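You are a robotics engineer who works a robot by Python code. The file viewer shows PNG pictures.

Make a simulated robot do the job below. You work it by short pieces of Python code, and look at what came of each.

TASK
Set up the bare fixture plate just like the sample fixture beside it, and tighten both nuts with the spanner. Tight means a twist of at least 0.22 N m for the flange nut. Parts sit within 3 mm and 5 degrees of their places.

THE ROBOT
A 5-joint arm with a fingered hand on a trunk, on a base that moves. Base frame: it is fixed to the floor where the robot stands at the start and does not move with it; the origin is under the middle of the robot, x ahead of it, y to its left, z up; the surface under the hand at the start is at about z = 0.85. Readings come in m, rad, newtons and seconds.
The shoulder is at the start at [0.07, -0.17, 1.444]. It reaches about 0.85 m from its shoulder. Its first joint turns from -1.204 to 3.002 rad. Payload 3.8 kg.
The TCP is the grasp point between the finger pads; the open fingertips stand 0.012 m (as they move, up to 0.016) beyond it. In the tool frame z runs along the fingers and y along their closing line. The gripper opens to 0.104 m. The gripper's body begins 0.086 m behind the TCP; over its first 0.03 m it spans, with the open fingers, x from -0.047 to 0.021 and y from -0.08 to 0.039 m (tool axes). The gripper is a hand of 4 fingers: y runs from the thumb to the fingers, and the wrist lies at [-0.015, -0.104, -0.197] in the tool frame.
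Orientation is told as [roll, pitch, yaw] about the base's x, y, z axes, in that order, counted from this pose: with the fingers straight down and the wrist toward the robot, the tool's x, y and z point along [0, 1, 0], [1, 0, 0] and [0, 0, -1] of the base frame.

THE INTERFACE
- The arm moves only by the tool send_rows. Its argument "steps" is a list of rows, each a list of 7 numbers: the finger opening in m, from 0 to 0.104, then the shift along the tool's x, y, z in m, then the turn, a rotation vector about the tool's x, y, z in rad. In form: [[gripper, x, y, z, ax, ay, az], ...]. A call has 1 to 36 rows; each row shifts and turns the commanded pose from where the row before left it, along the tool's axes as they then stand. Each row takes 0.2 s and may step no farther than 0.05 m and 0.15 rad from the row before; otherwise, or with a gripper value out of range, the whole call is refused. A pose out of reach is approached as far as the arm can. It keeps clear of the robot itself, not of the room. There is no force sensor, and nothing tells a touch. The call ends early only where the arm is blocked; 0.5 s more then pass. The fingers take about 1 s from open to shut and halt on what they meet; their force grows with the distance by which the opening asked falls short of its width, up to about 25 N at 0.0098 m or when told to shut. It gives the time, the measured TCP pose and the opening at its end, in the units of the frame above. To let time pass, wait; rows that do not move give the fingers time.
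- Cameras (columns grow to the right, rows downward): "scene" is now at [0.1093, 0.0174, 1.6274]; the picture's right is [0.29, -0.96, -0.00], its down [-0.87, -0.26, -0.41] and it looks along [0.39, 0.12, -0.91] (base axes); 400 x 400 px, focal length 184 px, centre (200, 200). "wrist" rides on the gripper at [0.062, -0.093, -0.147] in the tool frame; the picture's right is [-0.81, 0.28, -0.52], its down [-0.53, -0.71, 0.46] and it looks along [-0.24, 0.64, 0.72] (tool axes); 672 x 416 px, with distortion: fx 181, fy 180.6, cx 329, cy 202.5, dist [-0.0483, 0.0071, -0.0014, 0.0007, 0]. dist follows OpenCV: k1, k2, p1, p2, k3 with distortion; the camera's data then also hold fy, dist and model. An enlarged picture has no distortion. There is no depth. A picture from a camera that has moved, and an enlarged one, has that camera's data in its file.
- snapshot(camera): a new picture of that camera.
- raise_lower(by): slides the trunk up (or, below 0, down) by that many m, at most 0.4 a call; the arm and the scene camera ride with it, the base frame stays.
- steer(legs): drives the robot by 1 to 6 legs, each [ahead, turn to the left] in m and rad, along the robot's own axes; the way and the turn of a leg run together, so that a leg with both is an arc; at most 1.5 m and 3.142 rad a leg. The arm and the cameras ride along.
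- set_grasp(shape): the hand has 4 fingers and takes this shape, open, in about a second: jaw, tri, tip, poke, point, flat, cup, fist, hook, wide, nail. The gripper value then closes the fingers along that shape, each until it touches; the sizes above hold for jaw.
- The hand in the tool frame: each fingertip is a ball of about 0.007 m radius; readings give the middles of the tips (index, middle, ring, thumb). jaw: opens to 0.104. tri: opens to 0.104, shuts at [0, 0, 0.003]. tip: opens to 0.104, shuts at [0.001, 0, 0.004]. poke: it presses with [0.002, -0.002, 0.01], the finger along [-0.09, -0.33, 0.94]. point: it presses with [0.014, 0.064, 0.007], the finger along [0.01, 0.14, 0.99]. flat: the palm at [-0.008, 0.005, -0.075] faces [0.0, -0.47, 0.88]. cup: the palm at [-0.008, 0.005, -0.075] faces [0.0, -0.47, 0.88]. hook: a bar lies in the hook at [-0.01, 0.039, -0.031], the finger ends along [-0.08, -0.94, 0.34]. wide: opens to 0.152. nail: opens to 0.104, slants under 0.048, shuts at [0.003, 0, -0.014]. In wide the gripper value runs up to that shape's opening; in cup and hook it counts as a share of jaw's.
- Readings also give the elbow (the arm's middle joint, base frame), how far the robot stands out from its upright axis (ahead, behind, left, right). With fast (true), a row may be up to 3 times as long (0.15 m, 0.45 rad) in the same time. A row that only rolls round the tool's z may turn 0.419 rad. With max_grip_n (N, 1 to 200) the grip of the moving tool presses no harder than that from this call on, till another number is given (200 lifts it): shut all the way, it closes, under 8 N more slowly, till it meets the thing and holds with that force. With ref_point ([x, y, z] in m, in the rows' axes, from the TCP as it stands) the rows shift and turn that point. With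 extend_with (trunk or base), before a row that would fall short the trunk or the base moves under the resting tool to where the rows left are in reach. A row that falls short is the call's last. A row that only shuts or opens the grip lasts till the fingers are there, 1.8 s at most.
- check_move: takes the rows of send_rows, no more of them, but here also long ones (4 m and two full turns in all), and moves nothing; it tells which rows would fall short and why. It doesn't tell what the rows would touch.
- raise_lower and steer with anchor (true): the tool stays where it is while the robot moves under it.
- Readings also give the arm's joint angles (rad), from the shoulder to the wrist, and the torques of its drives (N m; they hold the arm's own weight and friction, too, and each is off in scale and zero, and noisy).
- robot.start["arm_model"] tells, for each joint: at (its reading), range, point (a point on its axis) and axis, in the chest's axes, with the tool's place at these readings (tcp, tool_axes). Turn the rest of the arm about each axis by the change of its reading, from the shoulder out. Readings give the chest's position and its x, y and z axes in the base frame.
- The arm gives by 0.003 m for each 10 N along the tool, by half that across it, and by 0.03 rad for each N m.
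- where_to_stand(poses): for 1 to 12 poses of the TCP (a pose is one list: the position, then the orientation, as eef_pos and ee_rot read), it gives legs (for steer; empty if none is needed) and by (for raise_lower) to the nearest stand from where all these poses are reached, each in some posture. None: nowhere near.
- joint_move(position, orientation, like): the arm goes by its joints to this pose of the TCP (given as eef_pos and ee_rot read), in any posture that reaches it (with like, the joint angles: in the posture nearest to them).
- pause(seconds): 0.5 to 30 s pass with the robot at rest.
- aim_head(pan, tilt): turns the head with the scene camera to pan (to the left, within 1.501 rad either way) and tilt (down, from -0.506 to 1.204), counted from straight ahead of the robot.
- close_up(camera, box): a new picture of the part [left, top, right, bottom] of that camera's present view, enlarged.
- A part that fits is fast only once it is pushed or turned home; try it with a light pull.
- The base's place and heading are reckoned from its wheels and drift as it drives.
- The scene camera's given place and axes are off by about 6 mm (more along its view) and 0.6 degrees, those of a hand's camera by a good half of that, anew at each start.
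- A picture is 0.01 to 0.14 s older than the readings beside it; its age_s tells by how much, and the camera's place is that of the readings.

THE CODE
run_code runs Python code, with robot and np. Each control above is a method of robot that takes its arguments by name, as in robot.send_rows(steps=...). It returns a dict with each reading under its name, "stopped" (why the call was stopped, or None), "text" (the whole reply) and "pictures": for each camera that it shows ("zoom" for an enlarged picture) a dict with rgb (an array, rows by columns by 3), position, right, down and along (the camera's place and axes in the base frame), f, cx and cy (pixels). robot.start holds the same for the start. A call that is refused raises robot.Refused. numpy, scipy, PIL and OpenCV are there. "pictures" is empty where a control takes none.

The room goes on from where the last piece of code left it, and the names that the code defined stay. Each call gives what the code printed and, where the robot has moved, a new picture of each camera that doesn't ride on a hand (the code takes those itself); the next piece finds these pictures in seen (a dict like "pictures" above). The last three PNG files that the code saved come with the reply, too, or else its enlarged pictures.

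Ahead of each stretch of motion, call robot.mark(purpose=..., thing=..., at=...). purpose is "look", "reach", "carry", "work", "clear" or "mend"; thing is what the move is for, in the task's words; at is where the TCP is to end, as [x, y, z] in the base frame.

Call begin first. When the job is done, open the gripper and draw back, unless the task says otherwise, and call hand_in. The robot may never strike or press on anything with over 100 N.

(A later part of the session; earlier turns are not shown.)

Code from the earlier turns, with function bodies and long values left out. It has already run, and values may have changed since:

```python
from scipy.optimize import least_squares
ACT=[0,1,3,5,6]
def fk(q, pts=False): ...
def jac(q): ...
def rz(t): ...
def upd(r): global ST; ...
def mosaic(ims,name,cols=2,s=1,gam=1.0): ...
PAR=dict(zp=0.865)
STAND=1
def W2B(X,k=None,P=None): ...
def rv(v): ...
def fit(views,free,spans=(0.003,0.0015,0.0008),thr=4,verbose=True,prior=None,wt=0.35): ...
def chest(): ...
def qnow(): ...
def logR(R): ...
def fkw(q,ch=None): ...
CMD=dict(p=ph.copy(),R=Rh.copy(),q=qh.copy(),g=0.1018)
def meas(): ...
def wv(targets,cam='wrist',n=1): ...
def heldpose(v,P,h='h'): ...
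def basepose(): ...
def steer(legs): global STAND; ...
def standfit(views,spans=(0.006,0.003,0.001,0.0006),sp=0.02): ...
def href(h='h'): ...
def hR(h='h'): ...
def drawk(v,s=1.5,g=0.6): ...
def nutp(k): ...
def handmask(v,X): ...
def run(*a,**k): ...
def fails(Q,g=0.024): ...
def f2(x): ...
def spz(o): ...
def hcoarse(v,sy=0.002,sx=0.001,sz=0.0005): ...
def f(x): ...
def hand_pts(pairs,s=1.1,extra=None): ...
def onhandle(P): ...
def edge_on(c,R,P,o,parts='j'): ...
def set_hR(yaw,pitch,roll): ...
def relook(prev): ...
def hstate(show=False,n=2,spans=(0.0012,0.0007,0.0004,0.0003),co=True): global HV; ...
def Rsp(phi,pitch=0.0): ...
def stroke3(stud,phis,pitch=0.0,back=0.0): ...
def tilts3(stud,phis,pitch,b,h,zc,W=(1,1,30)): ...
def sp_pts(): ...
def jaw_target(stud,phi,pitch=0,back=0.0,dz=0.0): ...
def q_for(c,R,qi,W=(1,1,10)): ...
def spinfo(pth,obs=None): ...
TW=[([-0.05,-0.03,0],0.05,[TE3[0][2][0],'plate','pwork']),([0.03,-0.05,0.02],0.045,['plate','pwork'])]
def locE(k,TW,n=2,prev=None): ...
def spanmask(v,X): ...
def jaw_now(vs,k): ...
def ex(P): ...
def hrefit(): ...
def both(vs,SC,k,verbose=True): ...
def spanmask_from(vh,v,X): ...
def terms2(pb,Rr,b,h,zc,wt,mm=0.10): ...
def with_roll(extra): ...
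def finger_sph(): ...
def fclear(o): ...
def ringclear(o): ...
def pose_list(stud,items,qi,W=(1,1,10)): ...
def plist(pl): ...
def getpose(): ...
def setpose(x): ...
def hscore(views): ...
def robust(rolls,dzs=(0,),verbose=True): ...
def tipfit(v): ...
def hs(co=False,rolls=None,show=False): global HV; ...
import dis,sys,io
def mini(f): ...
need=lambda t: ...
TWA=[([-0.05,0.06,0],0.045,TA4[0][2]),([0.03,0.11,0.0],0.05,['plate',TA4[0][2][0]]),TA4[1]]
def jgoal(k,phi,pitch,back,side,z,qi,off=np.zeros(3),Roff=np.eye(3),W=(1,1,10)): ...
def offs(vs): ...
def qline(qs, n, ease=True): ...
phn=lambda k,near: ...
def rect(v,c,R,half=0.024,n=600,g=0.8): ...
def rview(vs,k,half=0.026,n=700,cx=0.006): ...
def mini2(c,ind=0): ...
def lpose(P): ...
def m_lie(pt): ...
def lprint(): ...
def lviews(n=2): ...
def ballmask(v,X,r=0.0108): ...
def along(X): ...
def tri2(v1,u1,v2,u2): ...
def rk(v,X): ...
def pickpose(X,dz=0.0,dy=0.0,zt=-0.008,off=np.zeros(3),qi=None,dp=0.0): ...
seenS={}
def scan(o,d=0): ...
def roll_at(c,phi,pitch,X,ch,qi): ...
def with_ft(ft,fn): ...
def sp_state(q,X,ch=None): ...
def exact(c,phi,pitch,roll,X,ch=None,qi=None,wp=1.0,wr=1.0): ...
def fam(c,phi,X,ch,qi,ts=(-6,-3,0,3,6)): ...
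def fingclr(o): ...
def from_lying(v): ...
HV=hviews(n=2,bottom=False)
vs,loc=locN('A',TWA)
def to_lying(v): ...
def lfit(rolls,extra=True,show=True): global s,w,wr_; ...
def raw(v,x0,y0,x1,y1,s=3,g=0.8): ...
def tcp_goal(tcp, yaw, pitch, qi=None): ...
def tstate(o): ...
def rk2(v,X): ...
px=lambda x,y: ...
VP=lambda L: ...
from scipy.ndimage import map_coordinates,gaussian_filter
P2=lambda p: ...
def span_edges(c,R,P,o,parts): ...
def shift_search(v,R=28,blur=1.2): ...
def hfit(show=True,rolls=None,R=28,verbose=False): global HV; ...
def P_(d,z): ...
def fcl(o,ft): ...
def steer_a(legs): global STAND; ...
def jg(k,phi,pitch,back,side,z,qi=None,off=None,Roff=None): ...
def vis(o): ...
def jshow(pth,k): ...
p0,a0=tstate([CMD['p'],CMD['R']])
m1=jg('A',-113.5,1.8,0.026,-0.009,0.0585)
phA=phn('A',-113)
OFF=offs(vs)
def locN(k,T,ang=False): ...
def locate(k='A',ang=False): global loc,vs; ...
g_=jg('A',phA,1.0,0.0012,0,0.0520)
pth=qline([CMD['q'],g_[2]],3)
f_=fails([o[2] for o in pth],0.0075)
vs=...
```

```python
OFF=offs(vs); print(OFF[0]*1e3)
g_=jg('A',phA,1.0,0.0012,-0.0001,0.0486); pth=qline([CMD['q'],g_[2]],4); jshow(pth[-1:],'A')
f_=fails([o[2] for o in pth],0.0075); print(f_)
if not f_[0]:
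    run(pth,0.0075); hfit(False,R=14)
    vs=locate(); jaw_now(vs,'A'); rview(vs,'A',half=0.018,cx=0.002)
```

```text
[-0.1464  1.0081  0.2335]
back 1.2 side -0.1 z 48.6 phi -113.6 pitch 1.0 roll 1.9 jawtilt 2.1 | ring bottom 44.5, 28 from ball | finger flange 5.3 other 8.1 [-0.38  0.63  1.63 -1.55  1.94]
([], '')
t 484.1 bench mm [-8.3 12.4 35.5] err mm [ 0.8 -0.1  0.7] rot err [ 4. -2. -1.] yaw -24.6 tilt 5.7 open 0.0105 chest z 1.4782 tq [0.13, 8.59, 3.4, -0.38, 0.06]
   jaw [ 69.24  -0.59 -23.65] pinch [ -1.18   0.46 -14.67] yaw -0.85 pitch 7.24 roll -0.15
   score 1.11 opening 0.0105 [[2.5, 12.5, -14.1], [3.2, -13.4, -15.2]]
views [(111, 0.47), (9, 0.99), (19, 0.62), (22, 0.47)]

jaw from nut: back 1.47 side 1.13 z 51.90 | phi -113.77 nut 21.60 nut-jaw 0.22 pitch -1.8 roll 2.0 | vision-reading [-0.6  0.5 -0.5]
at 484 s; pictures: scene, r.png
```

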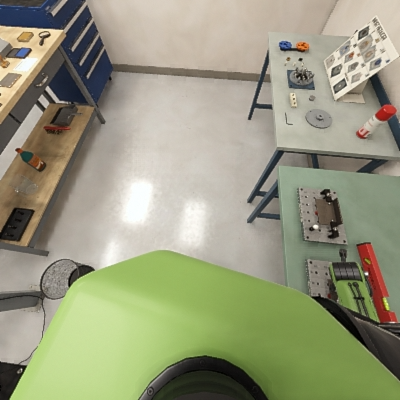

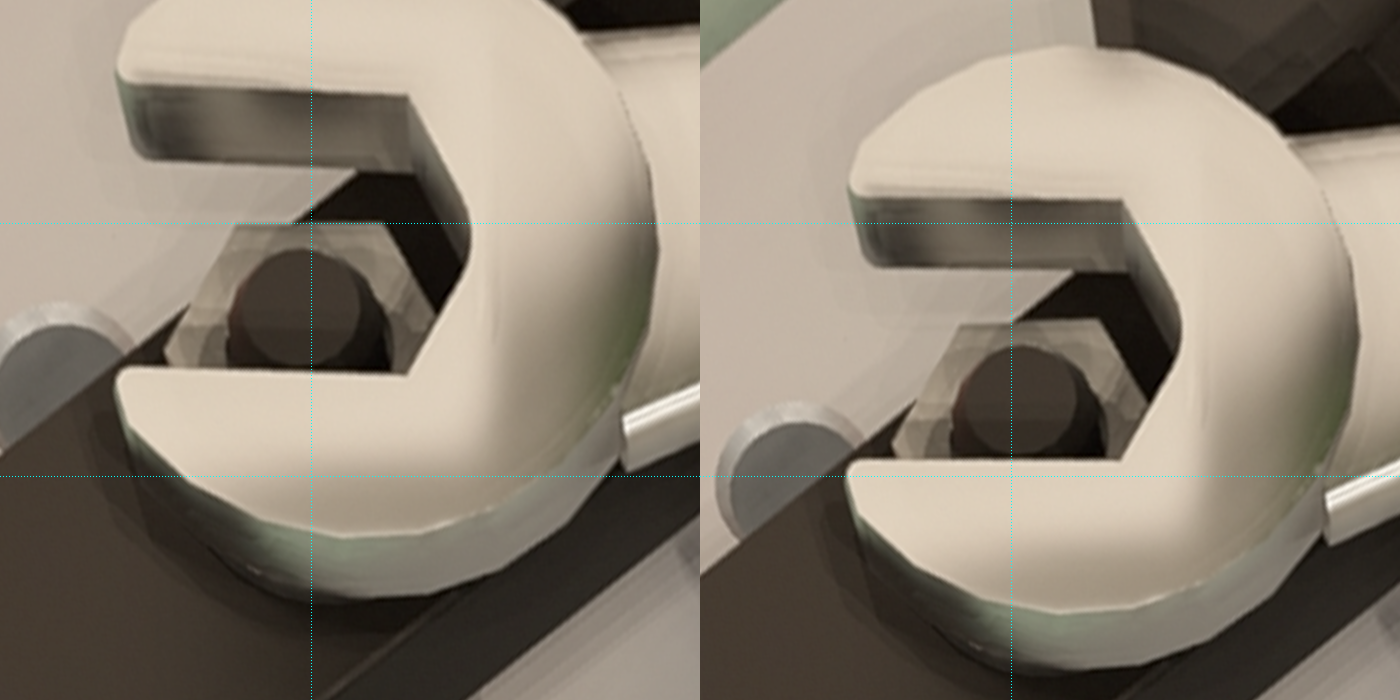

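```python
def gapN(vs,k,half=0.018,n=700,show=False):
    # visible gap (mm) between the far jaw's lower edge and the nut's far top edge, in the nut's top plane
    v=vs[-1]; n_=nutp(k); c,R=heldpose(v,PAR); a=np.arctan2(R[1,0],R[0,0])+PAR['jA']; Rj=rz(a)
    im=rect(v,np.array([n_[0],n_[1],0.048]),Rj,half,n,1.0).astype(float).mean(-1); s=np.linspace(half,-half,n)*1e3
    out=[]
    for x0,x1 in((-3,-1),(-1,1),(1,3)):
        pr=gaussian_filter(im[:,int((x0*1e-3+half)/(2*half)*n):int((x1*1e-3+half)/(2*half)*n)].mean(1),1.5); g=np.gradient(pr)
        pk=[i for i in range(2,n-2) if abs(g[i])>=abs(g[i-1]) and abs(g[i])>abs(g[i+1]) and abs(g[i])>1.5 and 4<s[i]<15]
        out.append([(round(s[i],2),round(g[i],1)) for i in pk])
    for o in out: print([(float(a),float(b)) for a,b in o])
gapN(vs,'A')
OFF=offs(vs); cv,Rv=heldpose(vs[0],PAR)
g_=jg('A',phA,-1.0,0.0013,0.00113-0.0021,0.0519); pth=qline([CMD['q'],g_[2]],2); jshow(pth[-1:],'A')
f_=fails([o[2] for o in pth],0.0075); print(f_)
if not f_[0]:
    run(pth,0.0075); hfit(False,R=14)
    vs=locate(); jaw_now(vs,'A'); rview(vs,'A',half=0.018,cx=0.002); gapN(vs,'A')
```

```text
[(13.93, -3.3), (13.42, -15.7), (9.91, -3.1), (9.5, 13.6), (6.93, 1.5), (6.46, -10.1), (6.05, 2.6), (5.07, -4.5), (4.4, -1.6)]
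[(13.36, -19.0), (12.95, 1.5), (9.91, -2.5), (9.4, 13.2), (7.75, -4.2), (7.29, -4.2), (6.93, -4.0), (6.52, 7.5), (5.95, 1.7), (5.12, -6.5)]
[(13.26, -19.8), (12.85, 1.5), (9.97, -2.2), (9.35, 5.7), (8.94, -4.5), (8.42, -4.3), (6.57, 12.9), (5.9, 2.2), (5.28, -2.5), (4.71, -2.8), (4.15, -2.1)]
back 1.3 side -1.0 z 51.9 phi -113.6 pitch -1.0 roll 2.0 jawtilt 1.6 | ring bottom 42.6, 28 from ball | finger flange 6.4 other 9.2 [-0.37  0.63  1.63 -1.57  1.92]
([], '')
t 484.8 bench mm [-9.8 14.2 37.4] err mm [0.7 0.6 1.8] rot err [ 6. -1. -4.] yaw -24.6 tilt 6.3 open 0.0105 chest z 1.4782 tq [0.54, 8.9, 3.01, -0.32, 0.06]
   jaw [ 69.28  -0.82 -23.25] pinch [ -1.2    0.37 -14.8 ] yaw -0.97 pitch 6.81 roll -0.27
   score 1.22 opening 0.0105 [[2.5, 12.5, -14.1], [3.2, -13.4, -15.2]]
views [(111, 0.47), (9, 0.84), (19, 0.88), (25, 0.43)]

jaw from nut: back 0.98 side -1.61 z 51.57 | phi -113.65 nut 21.60 nut-jaw 0.09 pitch -0.7 roll 2.1 | vision-reading [-0.8  0.5 -1.5]
[(10.43, -17.5), (6.41, -2.9)]
[(10.38, -20.5), (6.72, 2.2), (6.36, -3.3)]
[(10.33, -20.5), (6.67, 1.6), (6.31, -2.8)]
at 485 s; pictures: scene, r.png
```

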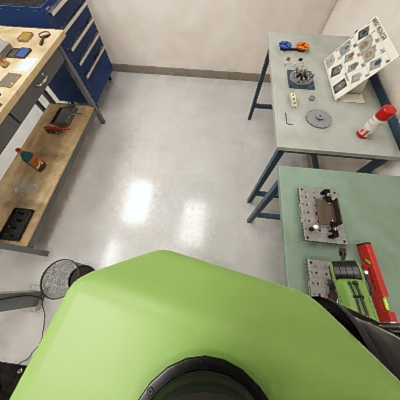

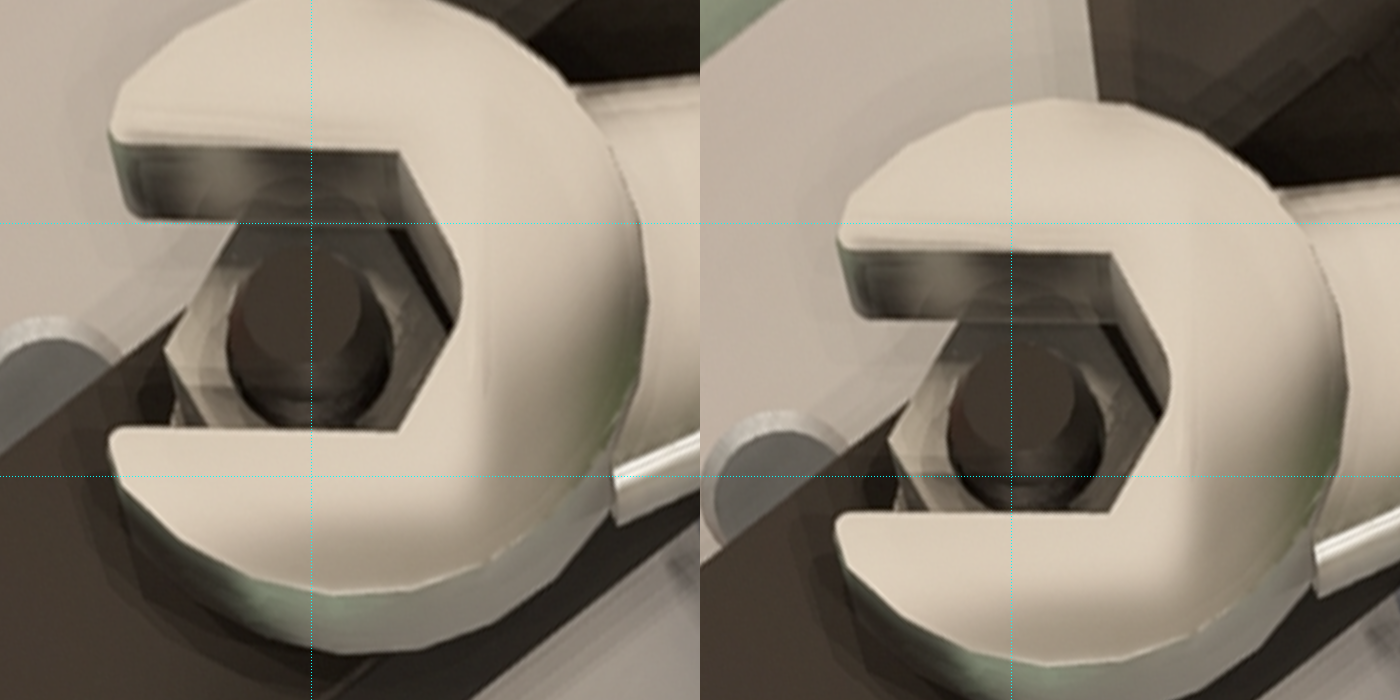

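```python
OFF=offs(vs); s0=-0.00161; z0_=0.05157
pth=[jg('A',phA,p,0.0012,s0+ds,z0_-dz) for p,ds,dz in[(-0.6,0.0004,0.0003),(-0.4,0.0008,0.0008),(0,0.0009,0.0016),(0.4,0.0008,0.0026),(0.7,0.0008,0.0034)]]; jshow(pth[-1:],'A')
f_=fails([o[2] for o in pth],0.0075); print(f_)
if not f_[0]:
    run(pth,0.0075); hfit(False,R=14)
    vs=locate(); jaw_now(vs,'A'); rview(vs,'A',half=0.018,cx=0.002); gapN(vs,'A')
```

```text
back 1.2 side -0.8 z 48.2 phi -113.6 pitch 0.7 roll 2.1 jawtilt 2.2 | ring bottom 43.3, 28 from ball | finger flange 4.9 other 7.5 [-0.36  0.62  1.61 -1.58  1.9 ]
([], '')
t 486.2 bench mm [-10.6  13.6  34.5] err mm [-0.5  0.9  0.6] rot err [ 2. -1.  1.] yaw -24.1 tilt 7.9 open 0.0105 chest z 1.4782 tq [0.47, 8.74, 3.29, -0.32, 0.1]
   jaw [ 69.47  -0.29 -21.95] pinch [ -1.17   0.41 -14.86] yaw -0.57 pitch 5.72 roll -0.33
   score 1.34 opening 0.0105 [[2.5, 12.5, -14.1], [3.2, -13.4, -15.2]]
views [(109, 0.49), (9, 1.38), (17, 0.58), (47, 0.5)]

jaw from nut: back 1.71 side -0.85 z 47.13 | phi -113.65 nut 21.60 nut-jaw 0.09 pitch 1.9 roll 2.1 | vision-reading [-0.1 -0.2  0.1]
[(14.91, 2.5), (8.42, -1.6), (7.91, -4.2), (7.39, -16.2), (6.46, 8.2), (5.12, -3.8)]
[(7.44, -16.4), (6.46, 6.4), (5.28, -4.9)]
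[(7.96, -2.7), (7.44, -18.3), (6.41, 8.8), (5.43, -4.5)]
at 486 s; pictures: scene, r.png
```

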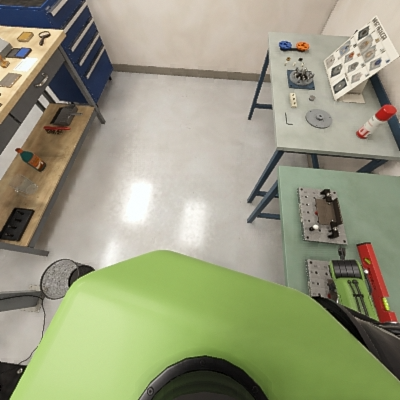

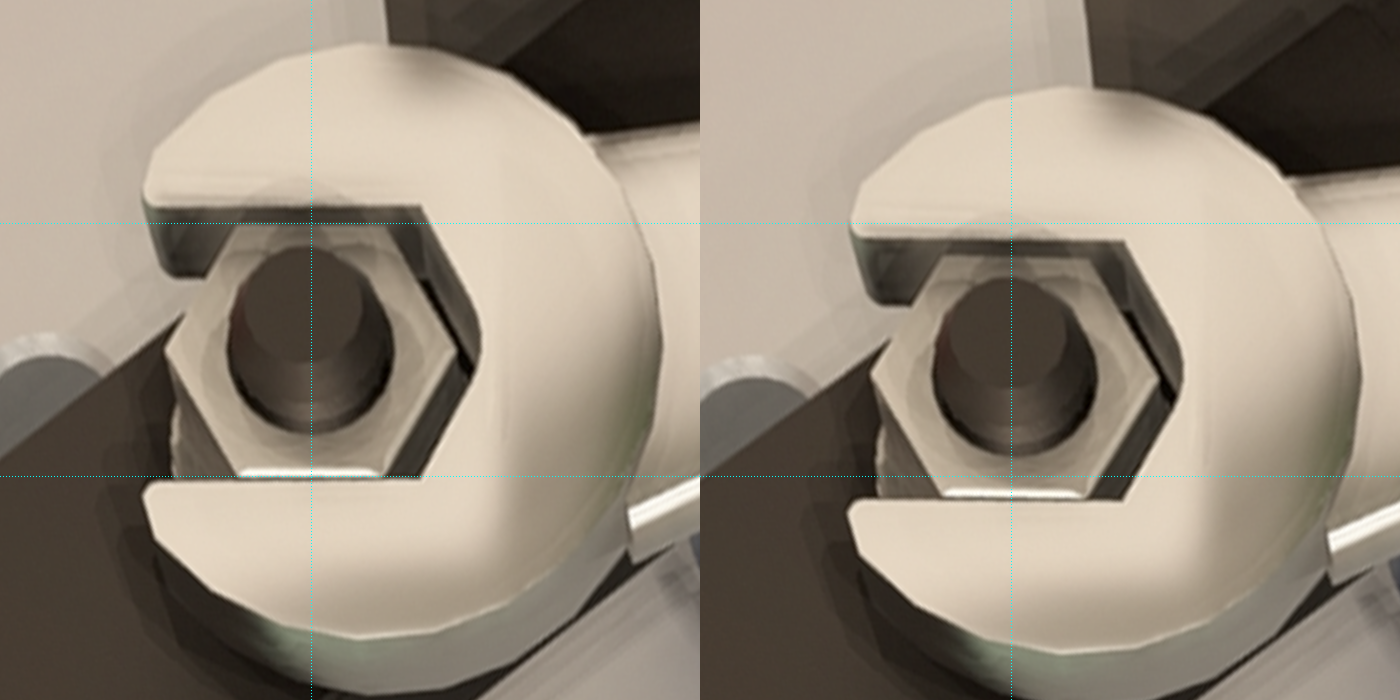

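```python
OFF=offs(vs); SIDE=-0.00085
def stroke(k,ph0,ph1,n,pitch=1.5,back=0.0007,z=0.0464,g=0.0075,**kw):
    t=np.linspace(0,1,n+1)[1:]; t=0.5*t+0.5*(3*t*t-2*t**3); pth=[];q=CMD['q']
    for x in t:
        o=jg(k,ph0+(ph1-ph0)*x,pitch,back,SIDE,z,q); q=o[2]; pth.append(o)
    f_=fails([o[2] for o in pth],g)
    if f_[0]: print('FAIL',f_); return None
    run(pth,g,**kw); return pth
def look(k,show=True):
    hfit(False,R=16); vs=locate(k,ang=True); jaw_now(vs,k)
    if show: rview(vs,k,half=0.018,cx=0.002)
    return vs
robot.mark(purpose='work',thing='first flange nut: tighten with the spanner',at=[float(x) for x in jg('A',phA-15,1.5,0.0007,SIDE,0.0464)[0]])
pth=stroke('A',phA,phA-3.5,3); jshow(pth[-1:],'A'); vs=look('A'); LB=dict(ST)
```

```text
t 487.2 bench mm [-12.9  14.6  33.1] err mm [ 0.1 -0.7  0.5] rot err [-3. -3. -0.] yaw -27.7 tilt 7.8 open 0.0106 chest z 1.4782 tq [1.46, 9.36, 3.14, -0.35, 0.13]
back 0.7 side -0.9 z 46.4 phi -117.1 pitch 1.5 roll 2.3 jawtilt 2.6 | ring bottom 43.7, 27 from ball | finger flange 8.9 other 7.1 [-0.33  0.61  1.6  -1.61  1.93]
   jaw [ 69.01  -0.39 -23.49] pinch [ -1.43   0.59 -14.64] yaw -0.79 pitch 7.14 roll 1.96
   score 1.40 opening 0.0106 [[2.5, 12.5, -14.1], [1.9, -12.8, -15.7]]
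views [(114, 0.46), (17, 0.52), (15, 0.56), (48, 0.36)]
kAa=356.98(17.27)
jaw from nut: back 1.55 side -0.94 z 46.88 | phi -116.81 nut 20.45 nut-jaw 2.11 pitch 0.3 roll -0.0 | vision-reading [-1.3  1.  -0.6]
at 487 s; pictures: scene, r.png
```

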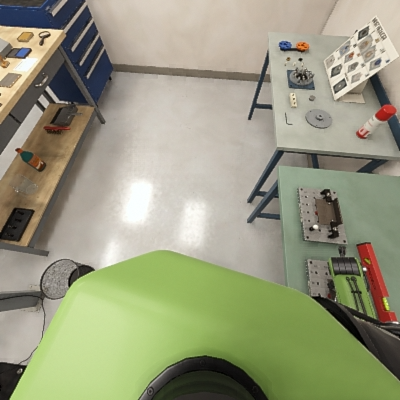

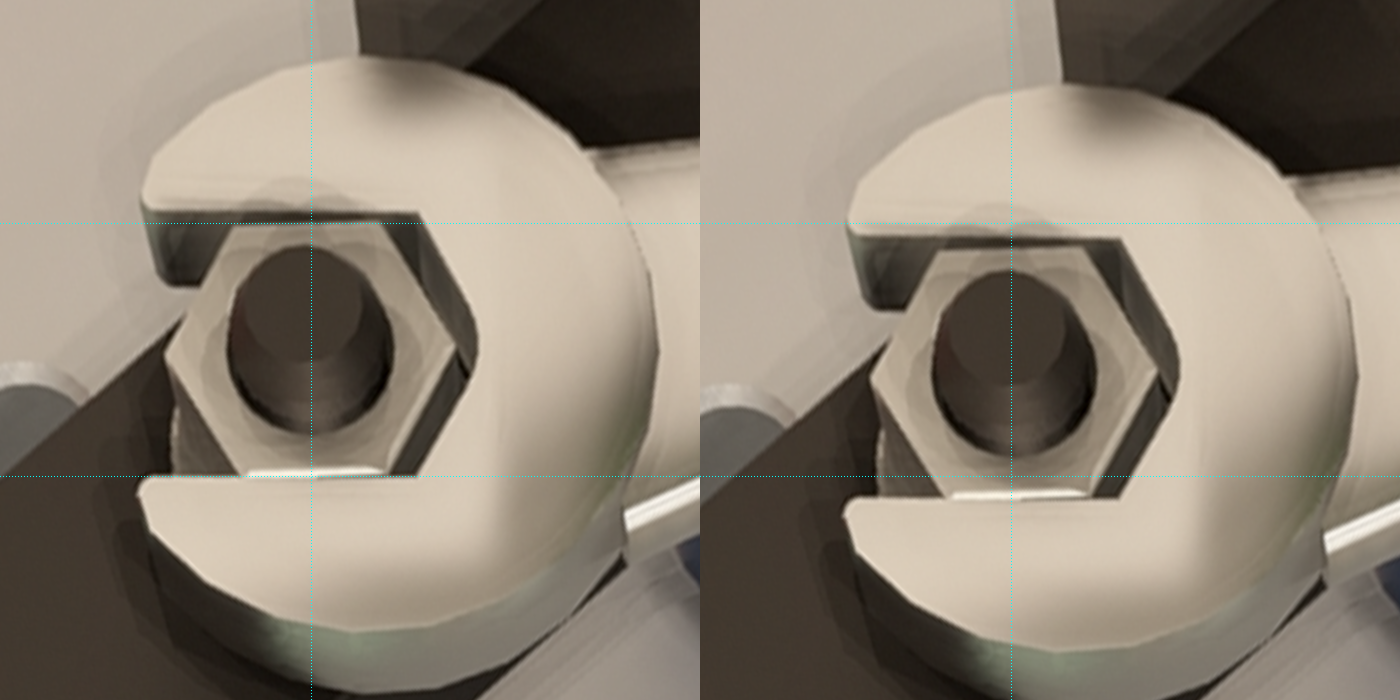

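```python
def load(L0,L1,k):
    # lateral force at the pinch from the drive torques (tangential to the spanner's circle)
    q=np.array(L1['joint angles'])[ACT]; p,R,J=jac(q); c,Rc=chest(); Rb_=rz(-PAR['sa%d'%STAND])@Rc
    dt=(np.array(L1['joint torques'])-np.array(L0['joint torques']))[ACT]
    r=R@np.array([0.003,0.006,-0.0145]); Jp=J[:3]+np.cross(J[3:].T,r).T
    t=Rb_.T@(spz(meas())[1][:,1]); col=-(Jp.T@t)
    return dt.round(2),col.round(3)
PHS=phA-3.5
pth=stroke('A',PHS,PHS-6,5,pitch=0.8,z=0.0467); PHS-=6; jshow(pth[-1:],'A'); vs=look('A'); print(load(LB,ST,'A'))
```

```text
t 488.7 bench mm [-19.9  18.8  31.5] err mm [-0.4 -0.5 -0.7] rot err [ 2. -0.  3.] yaw -33.8 tilt 8.4 open 0.0106 chest z 1.4782 tq [2.16, 9.32, 3.19, -0.17, 0.04]
back 0.7 side -0.9 z 46.7 phi -123.1 pitch 0.8 roll 0.6 jawtilt 0.8 | ring bottom 42.1, 34 from ball | finger flange 16.0 other 6.7 [-0.28  0.58  1.56 -1.69  1.98]
   jaw [ 68.63  -0.31 -24.14] pinch [ -1.7    0.69 -14.48] yaw -0.81 pitch 7.80 roll 2.52
   score 1.49 opening 0.0106 [[2.5, 12.5, -14.1], [1.9, -12.8, -15.7]]
views [(114, 0.62), (29, 0.84), (12, 0.65), (47, 0.52)]
kAa=266.82(18.71)
jaw from nut: back 1.44 side -0.88 z 46.76 | phi -122.94 nut 15.29 nut-jaw 3.07 pitch 0.1 roll -0.0 | vision-reading [-0.7  0.9  0.8]
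(array([ 0.7 , -0.04,  0.05,  0.18, -0.09]), array([ 0.216, -0.426,  0.258,  0.077, -0.014]))
at 489 s; pictures: scene, r.png
```

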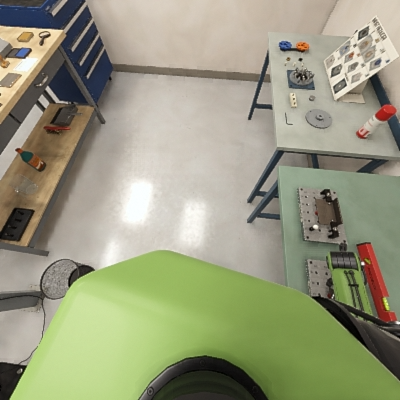

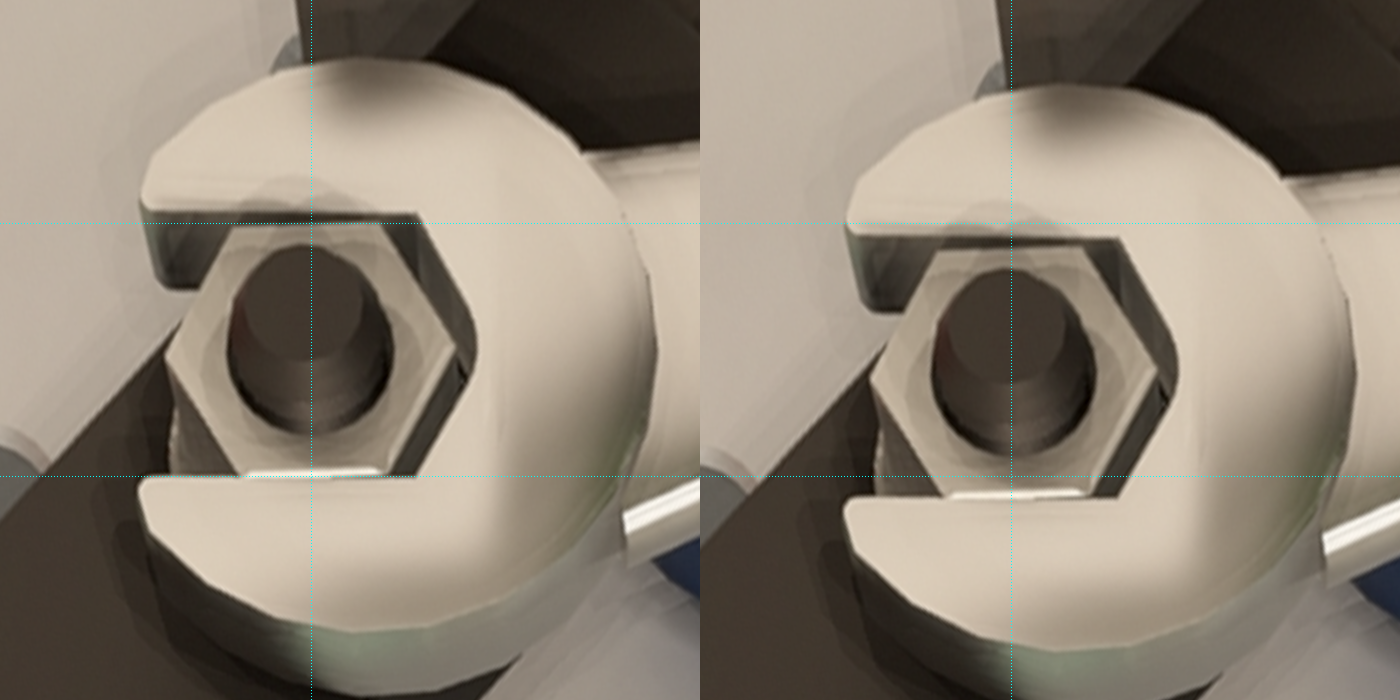

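```python
LOGA=[(PHS,dict(ST),getpose().copy(),np.degrees(PAR['kAa']))]
OFF=offs(vs); jshow([jg('A',p,0.1,0.0009,SIDE,0.0467) for p in(-135,-145,-155,-165,-175)],'A')
pth=stroke('A',PHS,PHS-10,7,pitch=0.1,z=0.0467,back=0.0009); PHS-=10; PAR['kAa']-=np.radians(10); vs=look('A'); print(load(LB,ST,'A'))
LOGA.append((PHS,dict(ST),getpose().copy(),np.degrees(PAR['kAa'])))
```

```text
back 0.9 side -0.9 z 46.7 phi -135.0 pitch 0.1 roll 1.8 jawtilt 1.8 | ring bottom 40.3, 60 from ball | finger flange 31.0 other 5.7 [-0.17  0.53  1.47 -1.82  2.1 ]
back 0.9 side -0.9 z 46.7 phi -145.0 pitch 0.1 roll 4.1 jawtilt 4.0 | ring bottom 40.3, 86 from ball | finger flange 43.6 other 5.6 [-0.07  0.49  1.37 -1.92  2.2 ]
back 0.9 side -0.9 z 46.7 phi -155.0 pitch 0.1 roll 7.3 jawtilt 7.0 | ring bottom 40.3, 112 from ball | finger flange 55.6 other 7.2 [ 0.04  0.46  1.23 -1.99  2.31]
back 0.9 side -0.9 z 46.7 phi -165.0 pitch 0.1 roll 11.4 jawtilt 11.0 | ring bottom 40.4, 138 from ball | finger flange 65.7 other 8.8 [ 0.18  0.43  1.02 -2.04  2.41]
back 0.9 side -0.9 z 46.7 phi -175.0 pitch 0.1 roll 16.0 jawtilt 15.5 | ring bottom 40.5, 162 from ball | finger flange 73.3 other 12.2 [ 0.36  0.42  0.7  -2.02  2.51]
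t 490.5 bench mm [-29.2  27.3  32.8] err mm [-0.4 -0.1  0.5] rot err [ 0. -4.  2.] yaw -44.0 tilt 9.0 open 0.0106 chest z 1.4782 tq [3.94, 8.41, 3.69, -0.15, 0.15]
   jaw [ 68.03  -0.94 -24.36] pinch [ -2.22   1.01 -14.28] yaw -1.59 pitch 8.13 roll 3.97
   score 1.52 opening 0.0106 [[2.5, 12.5, -14.1], [1.9, -12.8, -15.7]]
views [(86, 0.53), (41, 0.44), (6, 3.69), (47, 0.28)]
kAa=89.57(16.92)
jaw from nut: back 1.37 side -1.00 z 46.85 | phi -132.25 nut 5.13 nut-jaw 2.22 pitch -0.2 roll -0.1 | vision-reading [-0.3  0.3 -0.6]
(array([ 2.48, -0.95,  0.55,  0.2 ,  0.02]), array([ 0.298, -0.414,  0.261,  0.088, -0.014]))
at 490 s; pictures: scene, r.png
```

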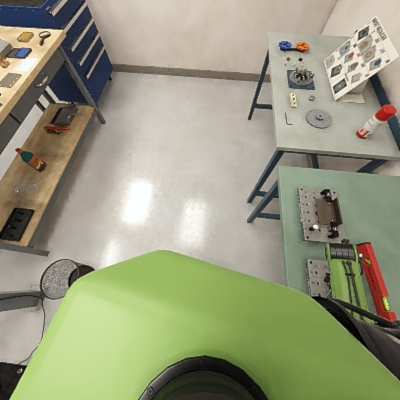

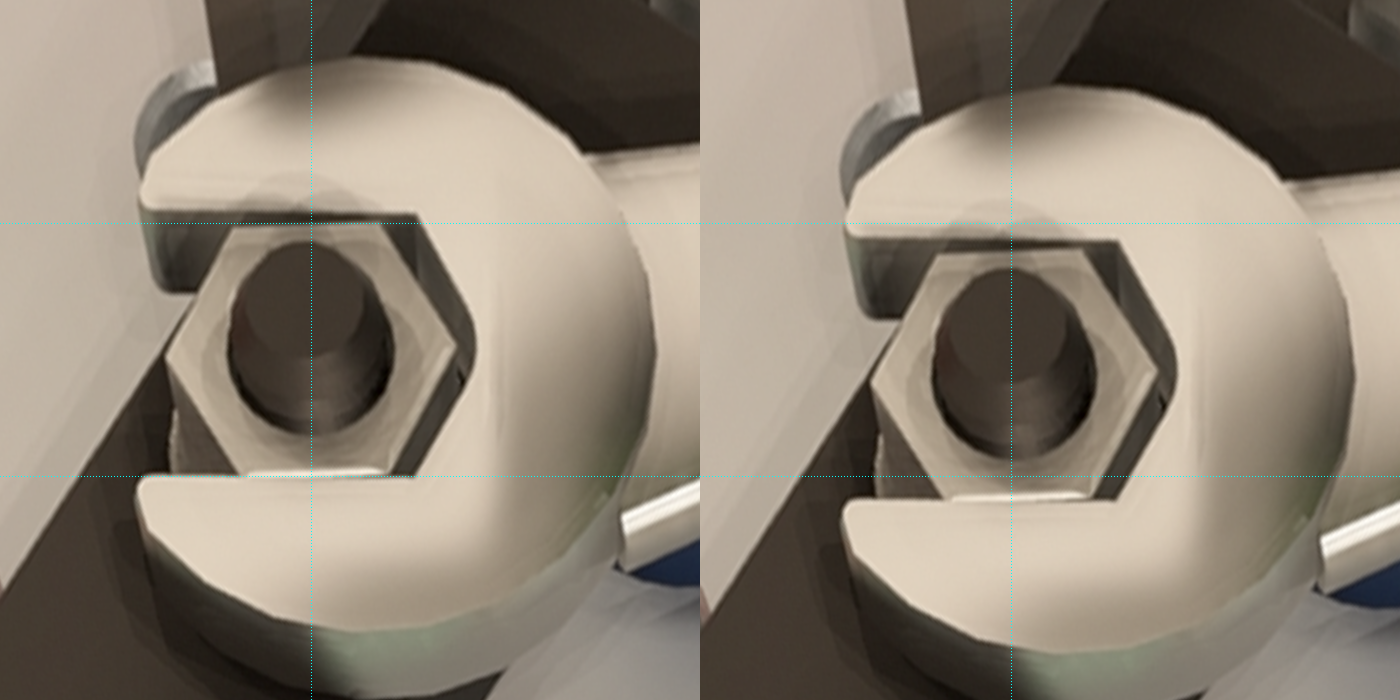

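```python
for k,o in list(globals().items()):
    if k not in('seenS',): scan(o)
for x in LOGA: scan(x[1])
AM=robot.start['arm_model']; AT=np.array(AM['at'])[ACT]; PT=np.array(AM['point'])[ACT]; AX=np.array(AM['axis'])[ACT]
def frames(q):
    R=np.eye(3); t=np.zeros(3); out=[]
    for j in range(5):
        a=R@AX[j]; p=R@PT[j]+t; Rj=rv(a*(q[j]-AT[j])); R=Rj@R; t=Rj@(t-p)+p; out.append((a,p,R.copy(),t.copy()))
    return out
def gfeat(q):
    F=frames(q); Y=np.zeros((5,20)); g=np.array([0,0,9.81])
    for k in range(5):
        _,pk,Rk,tk=F[k]
        for j in range(k+1):
            a,p,_,_=F[j]
            Y[j,4*k]=a@np.cross(pk-p,g)
            for i in range(3): Y[j,4*k+1+i]=a@np.cross(Rk[:,i],g)
    return Y
T_=[t for t in sorted(seenS) if 'joint torques' in seenS[t] and t<486.5]
Qs_=np.array([np.array(seenS[t]['joint angles'])[ACT] for t in T_]); Ts_=np.array([np.array(seenS[t]['joint torques'])[ACT] for t in T_]); Ys_=np.array([gfeat(q) for q in Qs_]); print(len(T_))
sg=np.sign(np.diff(Qs_,axis=0,prepend=Qs_[:1]))*(np.abs(np.diff(Qs_,axis=0,prepend=Qs_[:1]))>0.004)
SIG=np.array([0.4,0.4,0.25,0.07,0.04])
def gm(x,Y,s=None): return (Y@x[:20])*(1+x[20:25])+x[25:30]+(0 if s is None else s*x[30:35])
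f=lambda x: np.r_[((gm(x,Ys_,sg)-Ts_)/SIG).ravel(),x[:20]*np.tile([0.3,3,3,3],5),x[20:25]/0.05]
sol=least_squares(f,np.zeros(35),loss='soft_l1'); GX=sol.x
res=gm(GX,Ys_,sg)-Ts_; print('scale',GX[20:25].round(3),'off',GX[25:30].round(2),'fric',GX[30:35].round(2),'mad',(1.48*np.median(np.abs(res),0)).round(2))
def force(L,phi=None):
    q=np.array(L['joint angles'])[ACT]; dt=np.array(L['joint torques'])[ACT]-gm(GX,gfeat(q))
    p,R,J=jac(q); c,Rc=chest(); Rb_=rz(-PAR['sa%d'%STAND])@Rc
    r=R@np.array([0.003,0.006,-0.0145]); Jp=J[:3]+np.cross(J[3:].T,r).T
    t=Rb_.T@(rz(np.radians(phi))@[0,1,0]); col=-(Jp.T@t)*(1+GX[20:25]); W=1/SIG**2
    return (col*W)@dt/((col*W)@col),1/np.sqrt((col*W)@col),dt
print(force(LB,-117))
for ph,L,x,na in LOGA: print(round(ph,1),round(na,1),force(L,ph))
```

```text
240
scale [ 0.022 -0.024 -0.061  0.064 -0.003] off [ 0.67  0.53 -0.36 -0.15  0.03] fric [ 0.03  0.25  0.02 -0.   -0.  ] mad [0.47 0.52 0.34 0.12 0.04]
Traceback (most recent call last):
  File "code401", line 33, in <module>
    print(force(LB,-117))
          ~~~~~^^^^^^^^^
  File "code401", line 29, in force
    p,R,J=jac(q); c,Rc=chest(); Rb_=rz(-PAR['sa%d'%STAND])@Rc
          ~~~^^^
  File "code7", line 4, in jac
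    p,R,P,A=fk(q,True)
            ~~^^^^^^^^
  File "code5", line 12, in fk
    P.append(R@PT[i]+t);A.append(R@AX[i])
               ~~^^^
IndexError: index 5 is out of bounds for axis 0 with size 5
at 490 s; pictures: none, as the robot has not moved
```

```python
mini(fk); mini(jac); mini(fkw)
for k,o in list(globals().items()):
    if isinstance(o,np.ndarray) and o.shape in((7,3),(7,),(7,2)): print(k,o.shape,o.ravel()[:8])
mine=['AM','AT','PT','AX','frames','T_','Qs_','Ts_','Ys_','sg','SIG','gm','GX','sol','res','force','load','look','stroke','vis','jg','OFF','SIDE','PHS','LB','SEG','OUT','VP','G_','P2','half','n','px','LP','fr','fam','exact','rect','offs','along','raw','scan','XP','P_','ax','H_REF','PTS','need','pre','locate','mid','hov','up','rk','am']
import types
def names(c):
    s=set(i.argval for i in dis.get_instructions(c) if i.opname=='LOAD_GLOBAL')
    for k in c.co_consts:
        if hasattr(k,'co_code'): s|=names(k)
    return s
for k,o in list(globals().items()):
    fs=[o] if isinstance(o,types.FunctionType) else ([m for m in vars(o).values() if isinstance(m,types.FunctionType)] if isinstance(o,type) and k=='View' else [])
    for f_0 in fs:
        fn=f_0.__code__.co_filename
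        if fn.startswith('code') and int(fn[4:])<322:
            u=names(f_0.__code__)&set(mine)
            if u: print(k,fn,u)
```

```text
== fk 
 
 np .eye 3 call1 ->R np .zeros 3 call1 ->t build_list0 ->P build_list0 ->A 
 enumerate + NULL ACT call1 get_iter for_iter unpack_seque ->k, i 
 P .append R PT i [] @ t + call1 pop_top A .append R AX i [] @ call1 pop_top 
 rot + NULL AX i [] q, k [] q0 i [] - call2 ->Ri PT i [] Ri PT i [] @ - ->ti 
 R, ti @ t + ->t, R Ri @ ->R jump_backwar 
 end_for pop_top 
 pts to_bool pop_jump_if_ R P0 @ t + R R0 @ P, A build_tuple4 return_value 
 R P0 @ t + R R0 @ build_tuple2 return_value
== jac 
 
 fk + NULL q True call2 unpack_seque ->p, R ->P, A 
 np .zeros (6, 5) call1 ->J 
 range + NULL 5 call1 get_iter for_iter ->k np .cross A, k [] p, P k [] - call2 J None 3 build_slice2 k build_tuple2 store_subscr A, k [] J 3 None build_slice2 k build_tuple2 store_subscr jump_backwar end_for pop_top 
 p, R J build_tuple3 return_value
== fkw 
 
 ch copy to_bool pop_jump_if_ pop_top chest + NULL call0 unpack_seque ->c, Rc fk + NULL q call1 unpack_seque ->p, R c, Rc p @ + Rc, R @ build_tuple2 return_value
q0 (7,) [-0.9247  2.3117  0.      1.5246  0.      0.0466  2.3115]
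RG (7, 2) [-1.1519  2.9671 -0.4014  2.5656  0.      0.      0.0349  2.5133]
fk code5 {'AX', 'PT'}
look_pin code53 {'locate'}
look_rack code40 {'locate'}
look_work code69 {'locate'}
look_place_work code89 {'locate'}
look_clamp code96 {'locate'}
look_place_clamp code102 {'locate'}
look_nut code192 {'locate'}
look_place_nut code165 {'locate'}
look_on code172 {'locate'}
after code248 {'mid'}
at 490 s; pictures: none, as the robot has not moved
```

```python
PT5=PT.copy(); AX5=AX.copy()
PT=np.array(AM['point'],float); AX=np.array(AM['axis'],float); nrm=np.linalg.norm(AX,axis=1); AX[nrm>0]/=nrm[nrm>0][:,None]
def frames(q):
    R=np.eye(3); t=np.zeros(3); out=[]
    for j in range(5):
        a=R@AX5[j]; p=R@PT5[j]+t; Rj=rv(a*(q[j]-AT[j])); R=Rj@R; t=Rj@(t-p)+p; out.append((a,p,R.copy(),t.copy()))
    return out
for o in(pth[0],pth[-1]):
    p,R=fkw(o[2]); print((p-o[0])*1e3,logR(R@o[1].T)*1e3)
print(force(LB,-117))
for ph,L,x,na in LOGA: print(round(ph,1),round(na,1),force(L,ph))
```

```text
[0.7 1.5 0. ] [0. 0. 0.]
[0.7 1.5 0. ] [-0. -0.  0.]
(np.float64(-0.19577185115980406), np.float64(0.5358015408438501), array([0.8264, 0.6076, 0.1373, 0.0062, 0.0636]))
-123.1 15.3 (np.float64(1.0978603602910983), np.float64(0.5080281450362287), array([ 0.9995,  0.674 ,  0.1159,  0.2301, -0.027 ]))
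-133.1 5.1 (np.float64(2.472656411039941), np.float64(0.4651721259770937), array([ 1.8262, -0.035 ,  0.5309,  0.3233,  0.0819]))
at 490 s; pictures: none, as the robot has not moved
```

```python
PINCH=np.array([0.0030,0.0,-0.0145])
def hand_goal(pt,yaw,pitch,qi=None):
    q=np.array(CMD['q'] if qi is None else qi,float); ch=chest(); Rs=rz(-PAR['sa%d'%STAND])
    def st(q):
        p,R=fkw(q,ch); pp=W2B(p+R@PINCH); R=Rs@R; return pp,np.degrees([np.arctan2(-R[1,0],-R[0,0]),np.arcsin(-R[2,0]),np.arcsin(R[2,1])])
    q=least_squares(lambda q:(lambda p,a:np.r_[(p-pt)*1e3,(a[0]-yaw+180)%360-180,a[1]-pitch])(*st(q)),q,xtol=1e-10,ftol=1e-10).x
    return [*fkw(q,ch),q]
def pinch_now(): return W2B(CMD['p']+CMD['R']@PINCH)
pn=pinch_now(); a0=tstate([CMD['p'],CMD['R']])[1]; nA_=nutp('A')-OFF[0]; print(pn*1e3,a0,np.linalg.norm((pn-nA_)[:2]))
for d in(-10,-17,-24):
    pt=np.r_[(nA_+rz(np.radians(d))@(pn-nA_))[:2],pn[2]]
    print(d,' | '.join('lag%d p%d: roll %.1f q3 %.2f'%(lag,p,tstate(o)[1][2],o[2][3]) for lag,p in((0,8),(0,4),(0,0),(6,8),(6,4),(6,0)) for o in [hand_goal(pt,a0[0]+d+lag,p)]))
```

```text
[-25.9622  31.6782  46.3027] [-134.4414    8.05      4.0809] 0.06696573381575836
-10 lag0 p8: roll 6.2 q3 -1.90 | lag0 p4: roll 5.0 q3 -1.86 | lag0 p0: roll 3.4 q3 -1.82 | lag6 p8: roll 4.2 q3 -1.85 | lag6 p4: roll 3.1 q3 -1.81 | lag6 p0: roll 1.7 q3 -1.76
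-17 lag0 p8: roll 8.1 q3 -1.96 | lag0 p4: roll 6.7 q3 -1.93 | lag0 p0: roll 5.0 q3 -1.89 | lag6 p8: roll 5.8 q3 -1.91 | lag6 p4: roll 4.5 q3 -1.88 | lag6 p0: roll 2.9 q3 -1.83
-24 lag0 p8: roll 10.4 q3 -2.01 | lag0 p4: roll 8.9 q3 -1.98 | lag0 p0: roll 7.0 q3 -1.95 | lag6 p8: roll 7.8 q3 -1.97 | lag6 p4: roll 6.3 q3 -1.94 | lag6 p0: roll 4.5 q3 -1.90
at 490 s; pictures: none, as the robot has not moved
```

```python
def pull(k,d,n,pitch=None,lag=0.0,dz=0.0,dr=0.0,g=0.0075,**kw):
    pn=pinch_now(); a0=tstate([CMD['p'],CMD['R']])[1]; c=nutp(k)-OFF[0]; r=pn-c; r[2]=0; pitch=a0[1] if pitch is None else pitch
    t=np.linspace(0,1,n+1)[1:]; t=0.5*t+0.5*(3*t*t-2*t**3); pth=[]; q=CMD['q']
    for x in t:
        pt=c+rz(np.radians(d*x))@r*(1+dr*x/np.linalg.norm(r)); pt[2]=pn[2]+dz*x
        o=hand_goal(pt,a0[0]+(d+lag)*x,a0[1]+(pitch-a0[1])*x,q); q=o[2]; pth.append(o)
    f_=fails([o[2] for o in pth],g)
    if f_[0]: print('FAIL',f_); return None
    run(pth,g,**kw); return pth
def gauge(k,log):
    vs=look(k); c,R=heldpose(vs[0],PAR); phi=np.degrees(np.arctan2(R[1,0],R[0,0])); F=force(ST,phi)
    yp=(href()+hR()@[href()[0]-0.003,0,0])[1]; r_=np.linalg.norm(href()[[0,2]]-PINCH[[0,2]])
    print('force %.2f +- %.2f N -> %.3f N m; handle shift %.2f mm; lever %.1f'%(F[0],F[1],F[0]*r_,yp*1e3,r_*1e3),F[2].round(2))
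    log.append((phi,dict(ST),getpose().copy(),np.degrees(PAR['k'+k+'a']))); return vs
pth=pull('A',-11,7,pitch=3,lag=1.0,dr=0.0003)
if pth:
    PAR['kAa']-=np.radians(10.3); x=getpose(); x[4]-=5; x[3]+=0.7; setpose(x); vs=gauge('A',LOGA)
```

```text
t 492.2 bench mm [-36.4  36.1  30.8] err mm [ 0.4 -2.1 -1.2] rot err [ 4. -2.  2.] yaw -54.2 tilt 5.2 open 0.0106 chest z 1.4782 tq [4.19, 7.53, 3.69, -0.18, 0.04]
   jaw [ 69.42  -0.77 -18.64] pinch [ -1.44   1.05 -14.61] yaw -1.47 pitch 3.25 roll 4.17
   score 1.43 opening 0.0106 [[4.2, 11.8, -14.0], [3.3, -13.1, -16.1]]
views [(73, 0.53), (42, 0.47), (16, 0.49), (45, 0.49)]
kAa=-87.27(18.29)
jaw from nut: back 1.45 side -0.63 z 46.38 | phi -142.74 nut -5.00 nut-jaw 2.59 pitch -0.4 roll 0.2 | vision-reading [-1.2  1.2  0.4]
force 2.58 +- 0.41 N -> 0.172 N m; handle shift 0.93 mm; lever 66.6 [ 1.68 -0.58  0.45  0.32 -0.03]
at 492 s; pictures: scene, r.png
```

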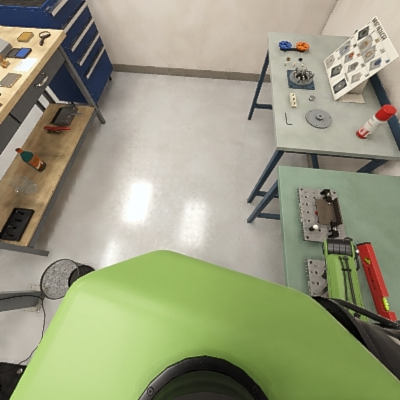

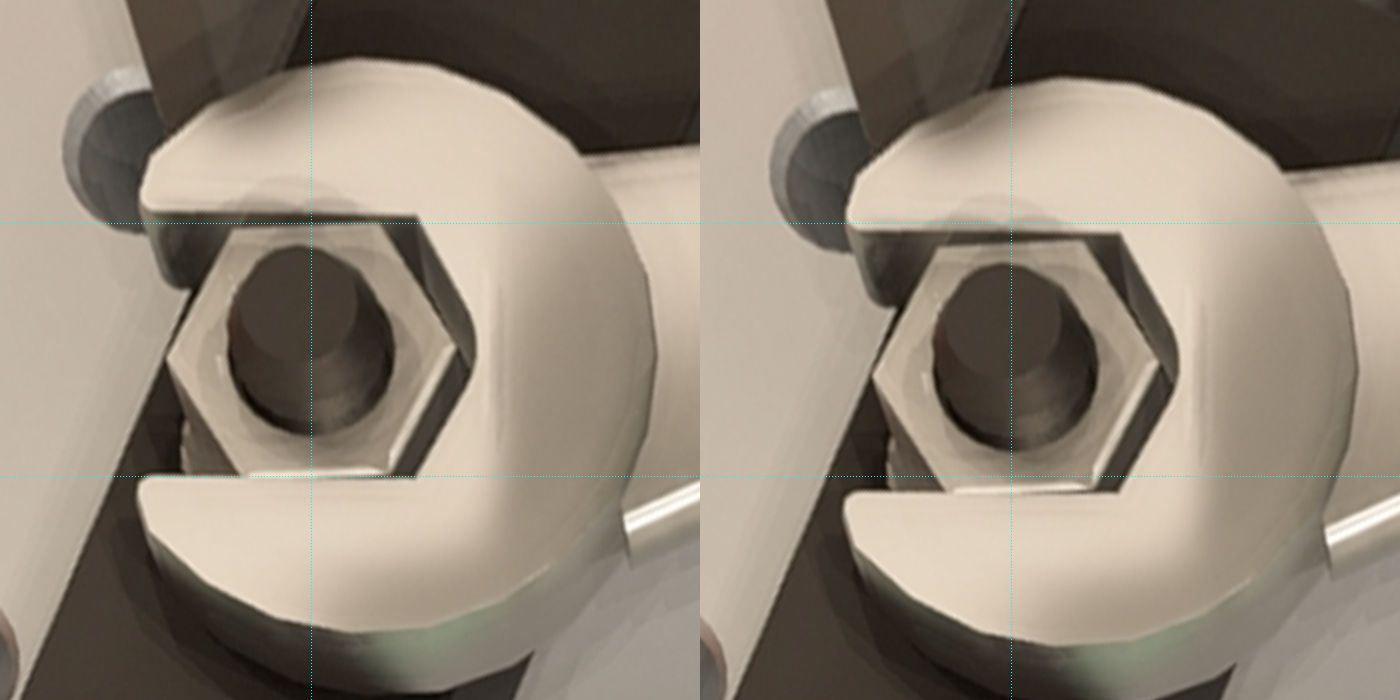

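```python
import inspect
import dis
def src(fn):
    out=[]
    for i in dis.get_instructions(fn):
        if i.opname in ('RESUME','PUSH_NULL','PRECALL','CACHE','KW_NAMES','COPY_FREE_VARS','MAKE_CELL'): continue
        a=i.argrepr.replace('NULL + ','').replace(' + NULL','').replace('NULL|self + ','')
        if i.opname.startswith('LOAD'): out.append(a)
        elif i.opname.startswith('STORE'): out.append('=>'+a+';')
        elif i.opname=='BINARY_OP': out.append('('+a+')')
        elif i.opname.startswith('CALL'): out.append('call%s'%i.arg)
        else: out.append(i.opname.lower()[:9]+(':'+a if a else ''))
    print(fn.__name__,':',' '.join(out))
for f in [pull,hand_goal,pinch_now,tstate,gauge,jg,force]: src(f); print()
```

```text
pull : pinch_now call0 =>pn; tstate CMD 'p' binary_su CMD 'R' binary_su build_lis call1 1 binary_su =>a0; nutp k call1 OFF 0 binary_su (-) =>c, pn; c (-) =>r; 0 r 2 =>; pitch pop_jump_:to L1 a0 1 binary_su jump_forw:to L2 pitch =>pitch; np linspace|self 0 1 n 1 (+) call3 1 None binary_sl =>t; 0.5 t (*) 0.5 3 t (*) t (*) 2 t 3 (**) (*) (-) (*) (+) =>t; build_lis =>pth; CMD 'q' binary_su =>q; t get_iter for_iter:to L4 =>x; c rz np radians|self d x (*) call1 call1 r (@) 1 dr x (*) np linalg norm|self r call1 (/) (+) (*) (+) =>pt; pn 2 binary_su dz x (*) (+) pt 2 =>; hand_goal pt a0 0 binary_su d, lag (+) x (*) (+) a0 1 binary_su pitch, a0 1 binary_su (-) x (*) (+) q call4 =>o; o 2 binary_su =>q, pth; append|self o call1 pop_top jump_back:to L3 end_for pop_top fails pth get_iter o swap build_lis swap get_iter for_iter:to L6 =>o; o 2 binary_su list_appe jump_back:to L5 end_for pop_top swap =>o; g call2 =>f_; f_ 0 binary_su to_bool pop_jump_:to L7 print 'FAIL' f_ call2 pop_top return_co:None run pth, g build_tup build_map kw dict_merg call1 pop_top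 pth return_va swap pop_top swap =>o; reraise

hand_goal : np array|self qi pop_jump_:to L1 CMD 'q' binary_su jump_forw:to L2 qi float call2 =>q; chest call0 =>ch; rz PAR 'sa%d' STAND (%) binary_su unary_neg call1 =>Rs; Rs ch build_tup <code object st at 0x7fa47d1670f0, file "code404", line 4> make_func set_funct:closure =>st; least_squares pitch pt st yaw build_tup <code object <lambda> at 0x7fa47d1f6a60, file "code404", line 6> make_func set_funct:closure q 1e-10 1e-10 ('xtol', 'ftol') call4 x =>q; build_lis fkw q ch call2 list_exte q list_appe return_va

pinch_now : W2B CMD 'p' binary_su CMD 'R' binary_su PINCH (@) (+) call1 return_va

tstate : rz PAR 'sa%d' STAND (%) binary_su unary_neg call1 o 1 binary_su (@) =>R; W2B o 0 binary_su call1 np degrees|self np arctan2|self R (1, 0) binary_su unary_neg R (0, 0) binary_su unary_neg call2 np arcsin|self R (2, 0) binary_su unary_neg call1 np arcsin|self R (2, 1) binary_su call1 build_lis call1 build_tup return_va

gauge : look k call1 =>vs; heldpose vs 0 binary_su PAR call2 unpack_se =>c, R; np degrees|self np arctan2|self R (1, 0) binary_su R (0, 0) binary_su call2 call1 =>phi; force ST phi call2 =>F; href call0 hR call0 href call0 0 binary_su 0.003 (-) 0 0 build_lis (@) (+) 1 binary_su =>yp; np linalg norm|self href call0 0 2 build_lis binary_su PINCH 0 2 build_lis binary_su (-) call1 =>r_; print 'force %.2f +- %.2f N -> %.3f N m; handle shift %.2f mm; lever %.1f' F 0 binary_su F 1 binary_su F 0 binary_su r_ (*) yp 1000.0 (*) r_ 1000.0 (*) build_tup (%) F 2 binary_su round|self 2 call1 call2 pop_top log append|self phi dict ST call1 getpose call0 copy|self call0 np degrees|self PAR 'k' k (+) 'a' (+) binary_su call1 build_tup call1 pop_top vs return_va

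jg : off pop_jump_:to L1 OFF 0 binary_su jump_forw:to L2 off =>off, Roff; pop_jump_:to L3 OFF 1 binary_su jump_forw:to L4 Roff =>Roff; nutp k call1 =>n_; np radians|self phi call1 PAR 'jA' binary_su (+) =>a; np array|self n_ 0 binary_su n_ 1 binary_su z build_lis call1 rz a call1 np array|self back, side 0 build_lis call1 (@) (+) off (-) =>c; Roff T Rsp phi, pitch call2 (@) =>R; exact c np degrees|self np arctan2|self R (1, 0) binary_su R (0, 0) binary_su call2 call1 np degrees|self np arcsin|self R (2, 0) binary_su call1 call1 0 0 None qi 1 0.001 call9 unpack_se =>o, ang; o return_va

force : np array|self L 'joint angles' binary_su call1 ACT binary_su =>q; np array|self L 'joint torques' binary_su call1 ACT binary_su gm GX gfeat q call1 call2 (-) =>dt; jac q call1 unpack_se =>p, R; =>J; chest call0 unpack_se =>c, Rc; rz PAR 'sa%d' STAND (%) binary_su unary_neg call1 Rc (@) =>Rb_; R np array|self build_lis (0.003, 0.006, -0.0145) list_exte call1 (@) =>r, J; None 3 binary_sl np cross|self J 3 None binary_sl T r call2 T (+) =>Jp; Rb_ T rz np radians|self phi call1 call1 build_lis (0, 1, 0) list_exte (@) (@) =>t, Jp; T t (@) unary_neg 1 GX 20 25 binary_sl (+) (*) =>col; 1 SIG 2 (**) (/) =>W; col, W (*) dt (@) col, W (*) col (@) (/) 1 np sqrt|self col, W (*) col (@) call1 (/) dt build_tup return_va
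at 492 s; pictures: none, as the robot has not moved
```

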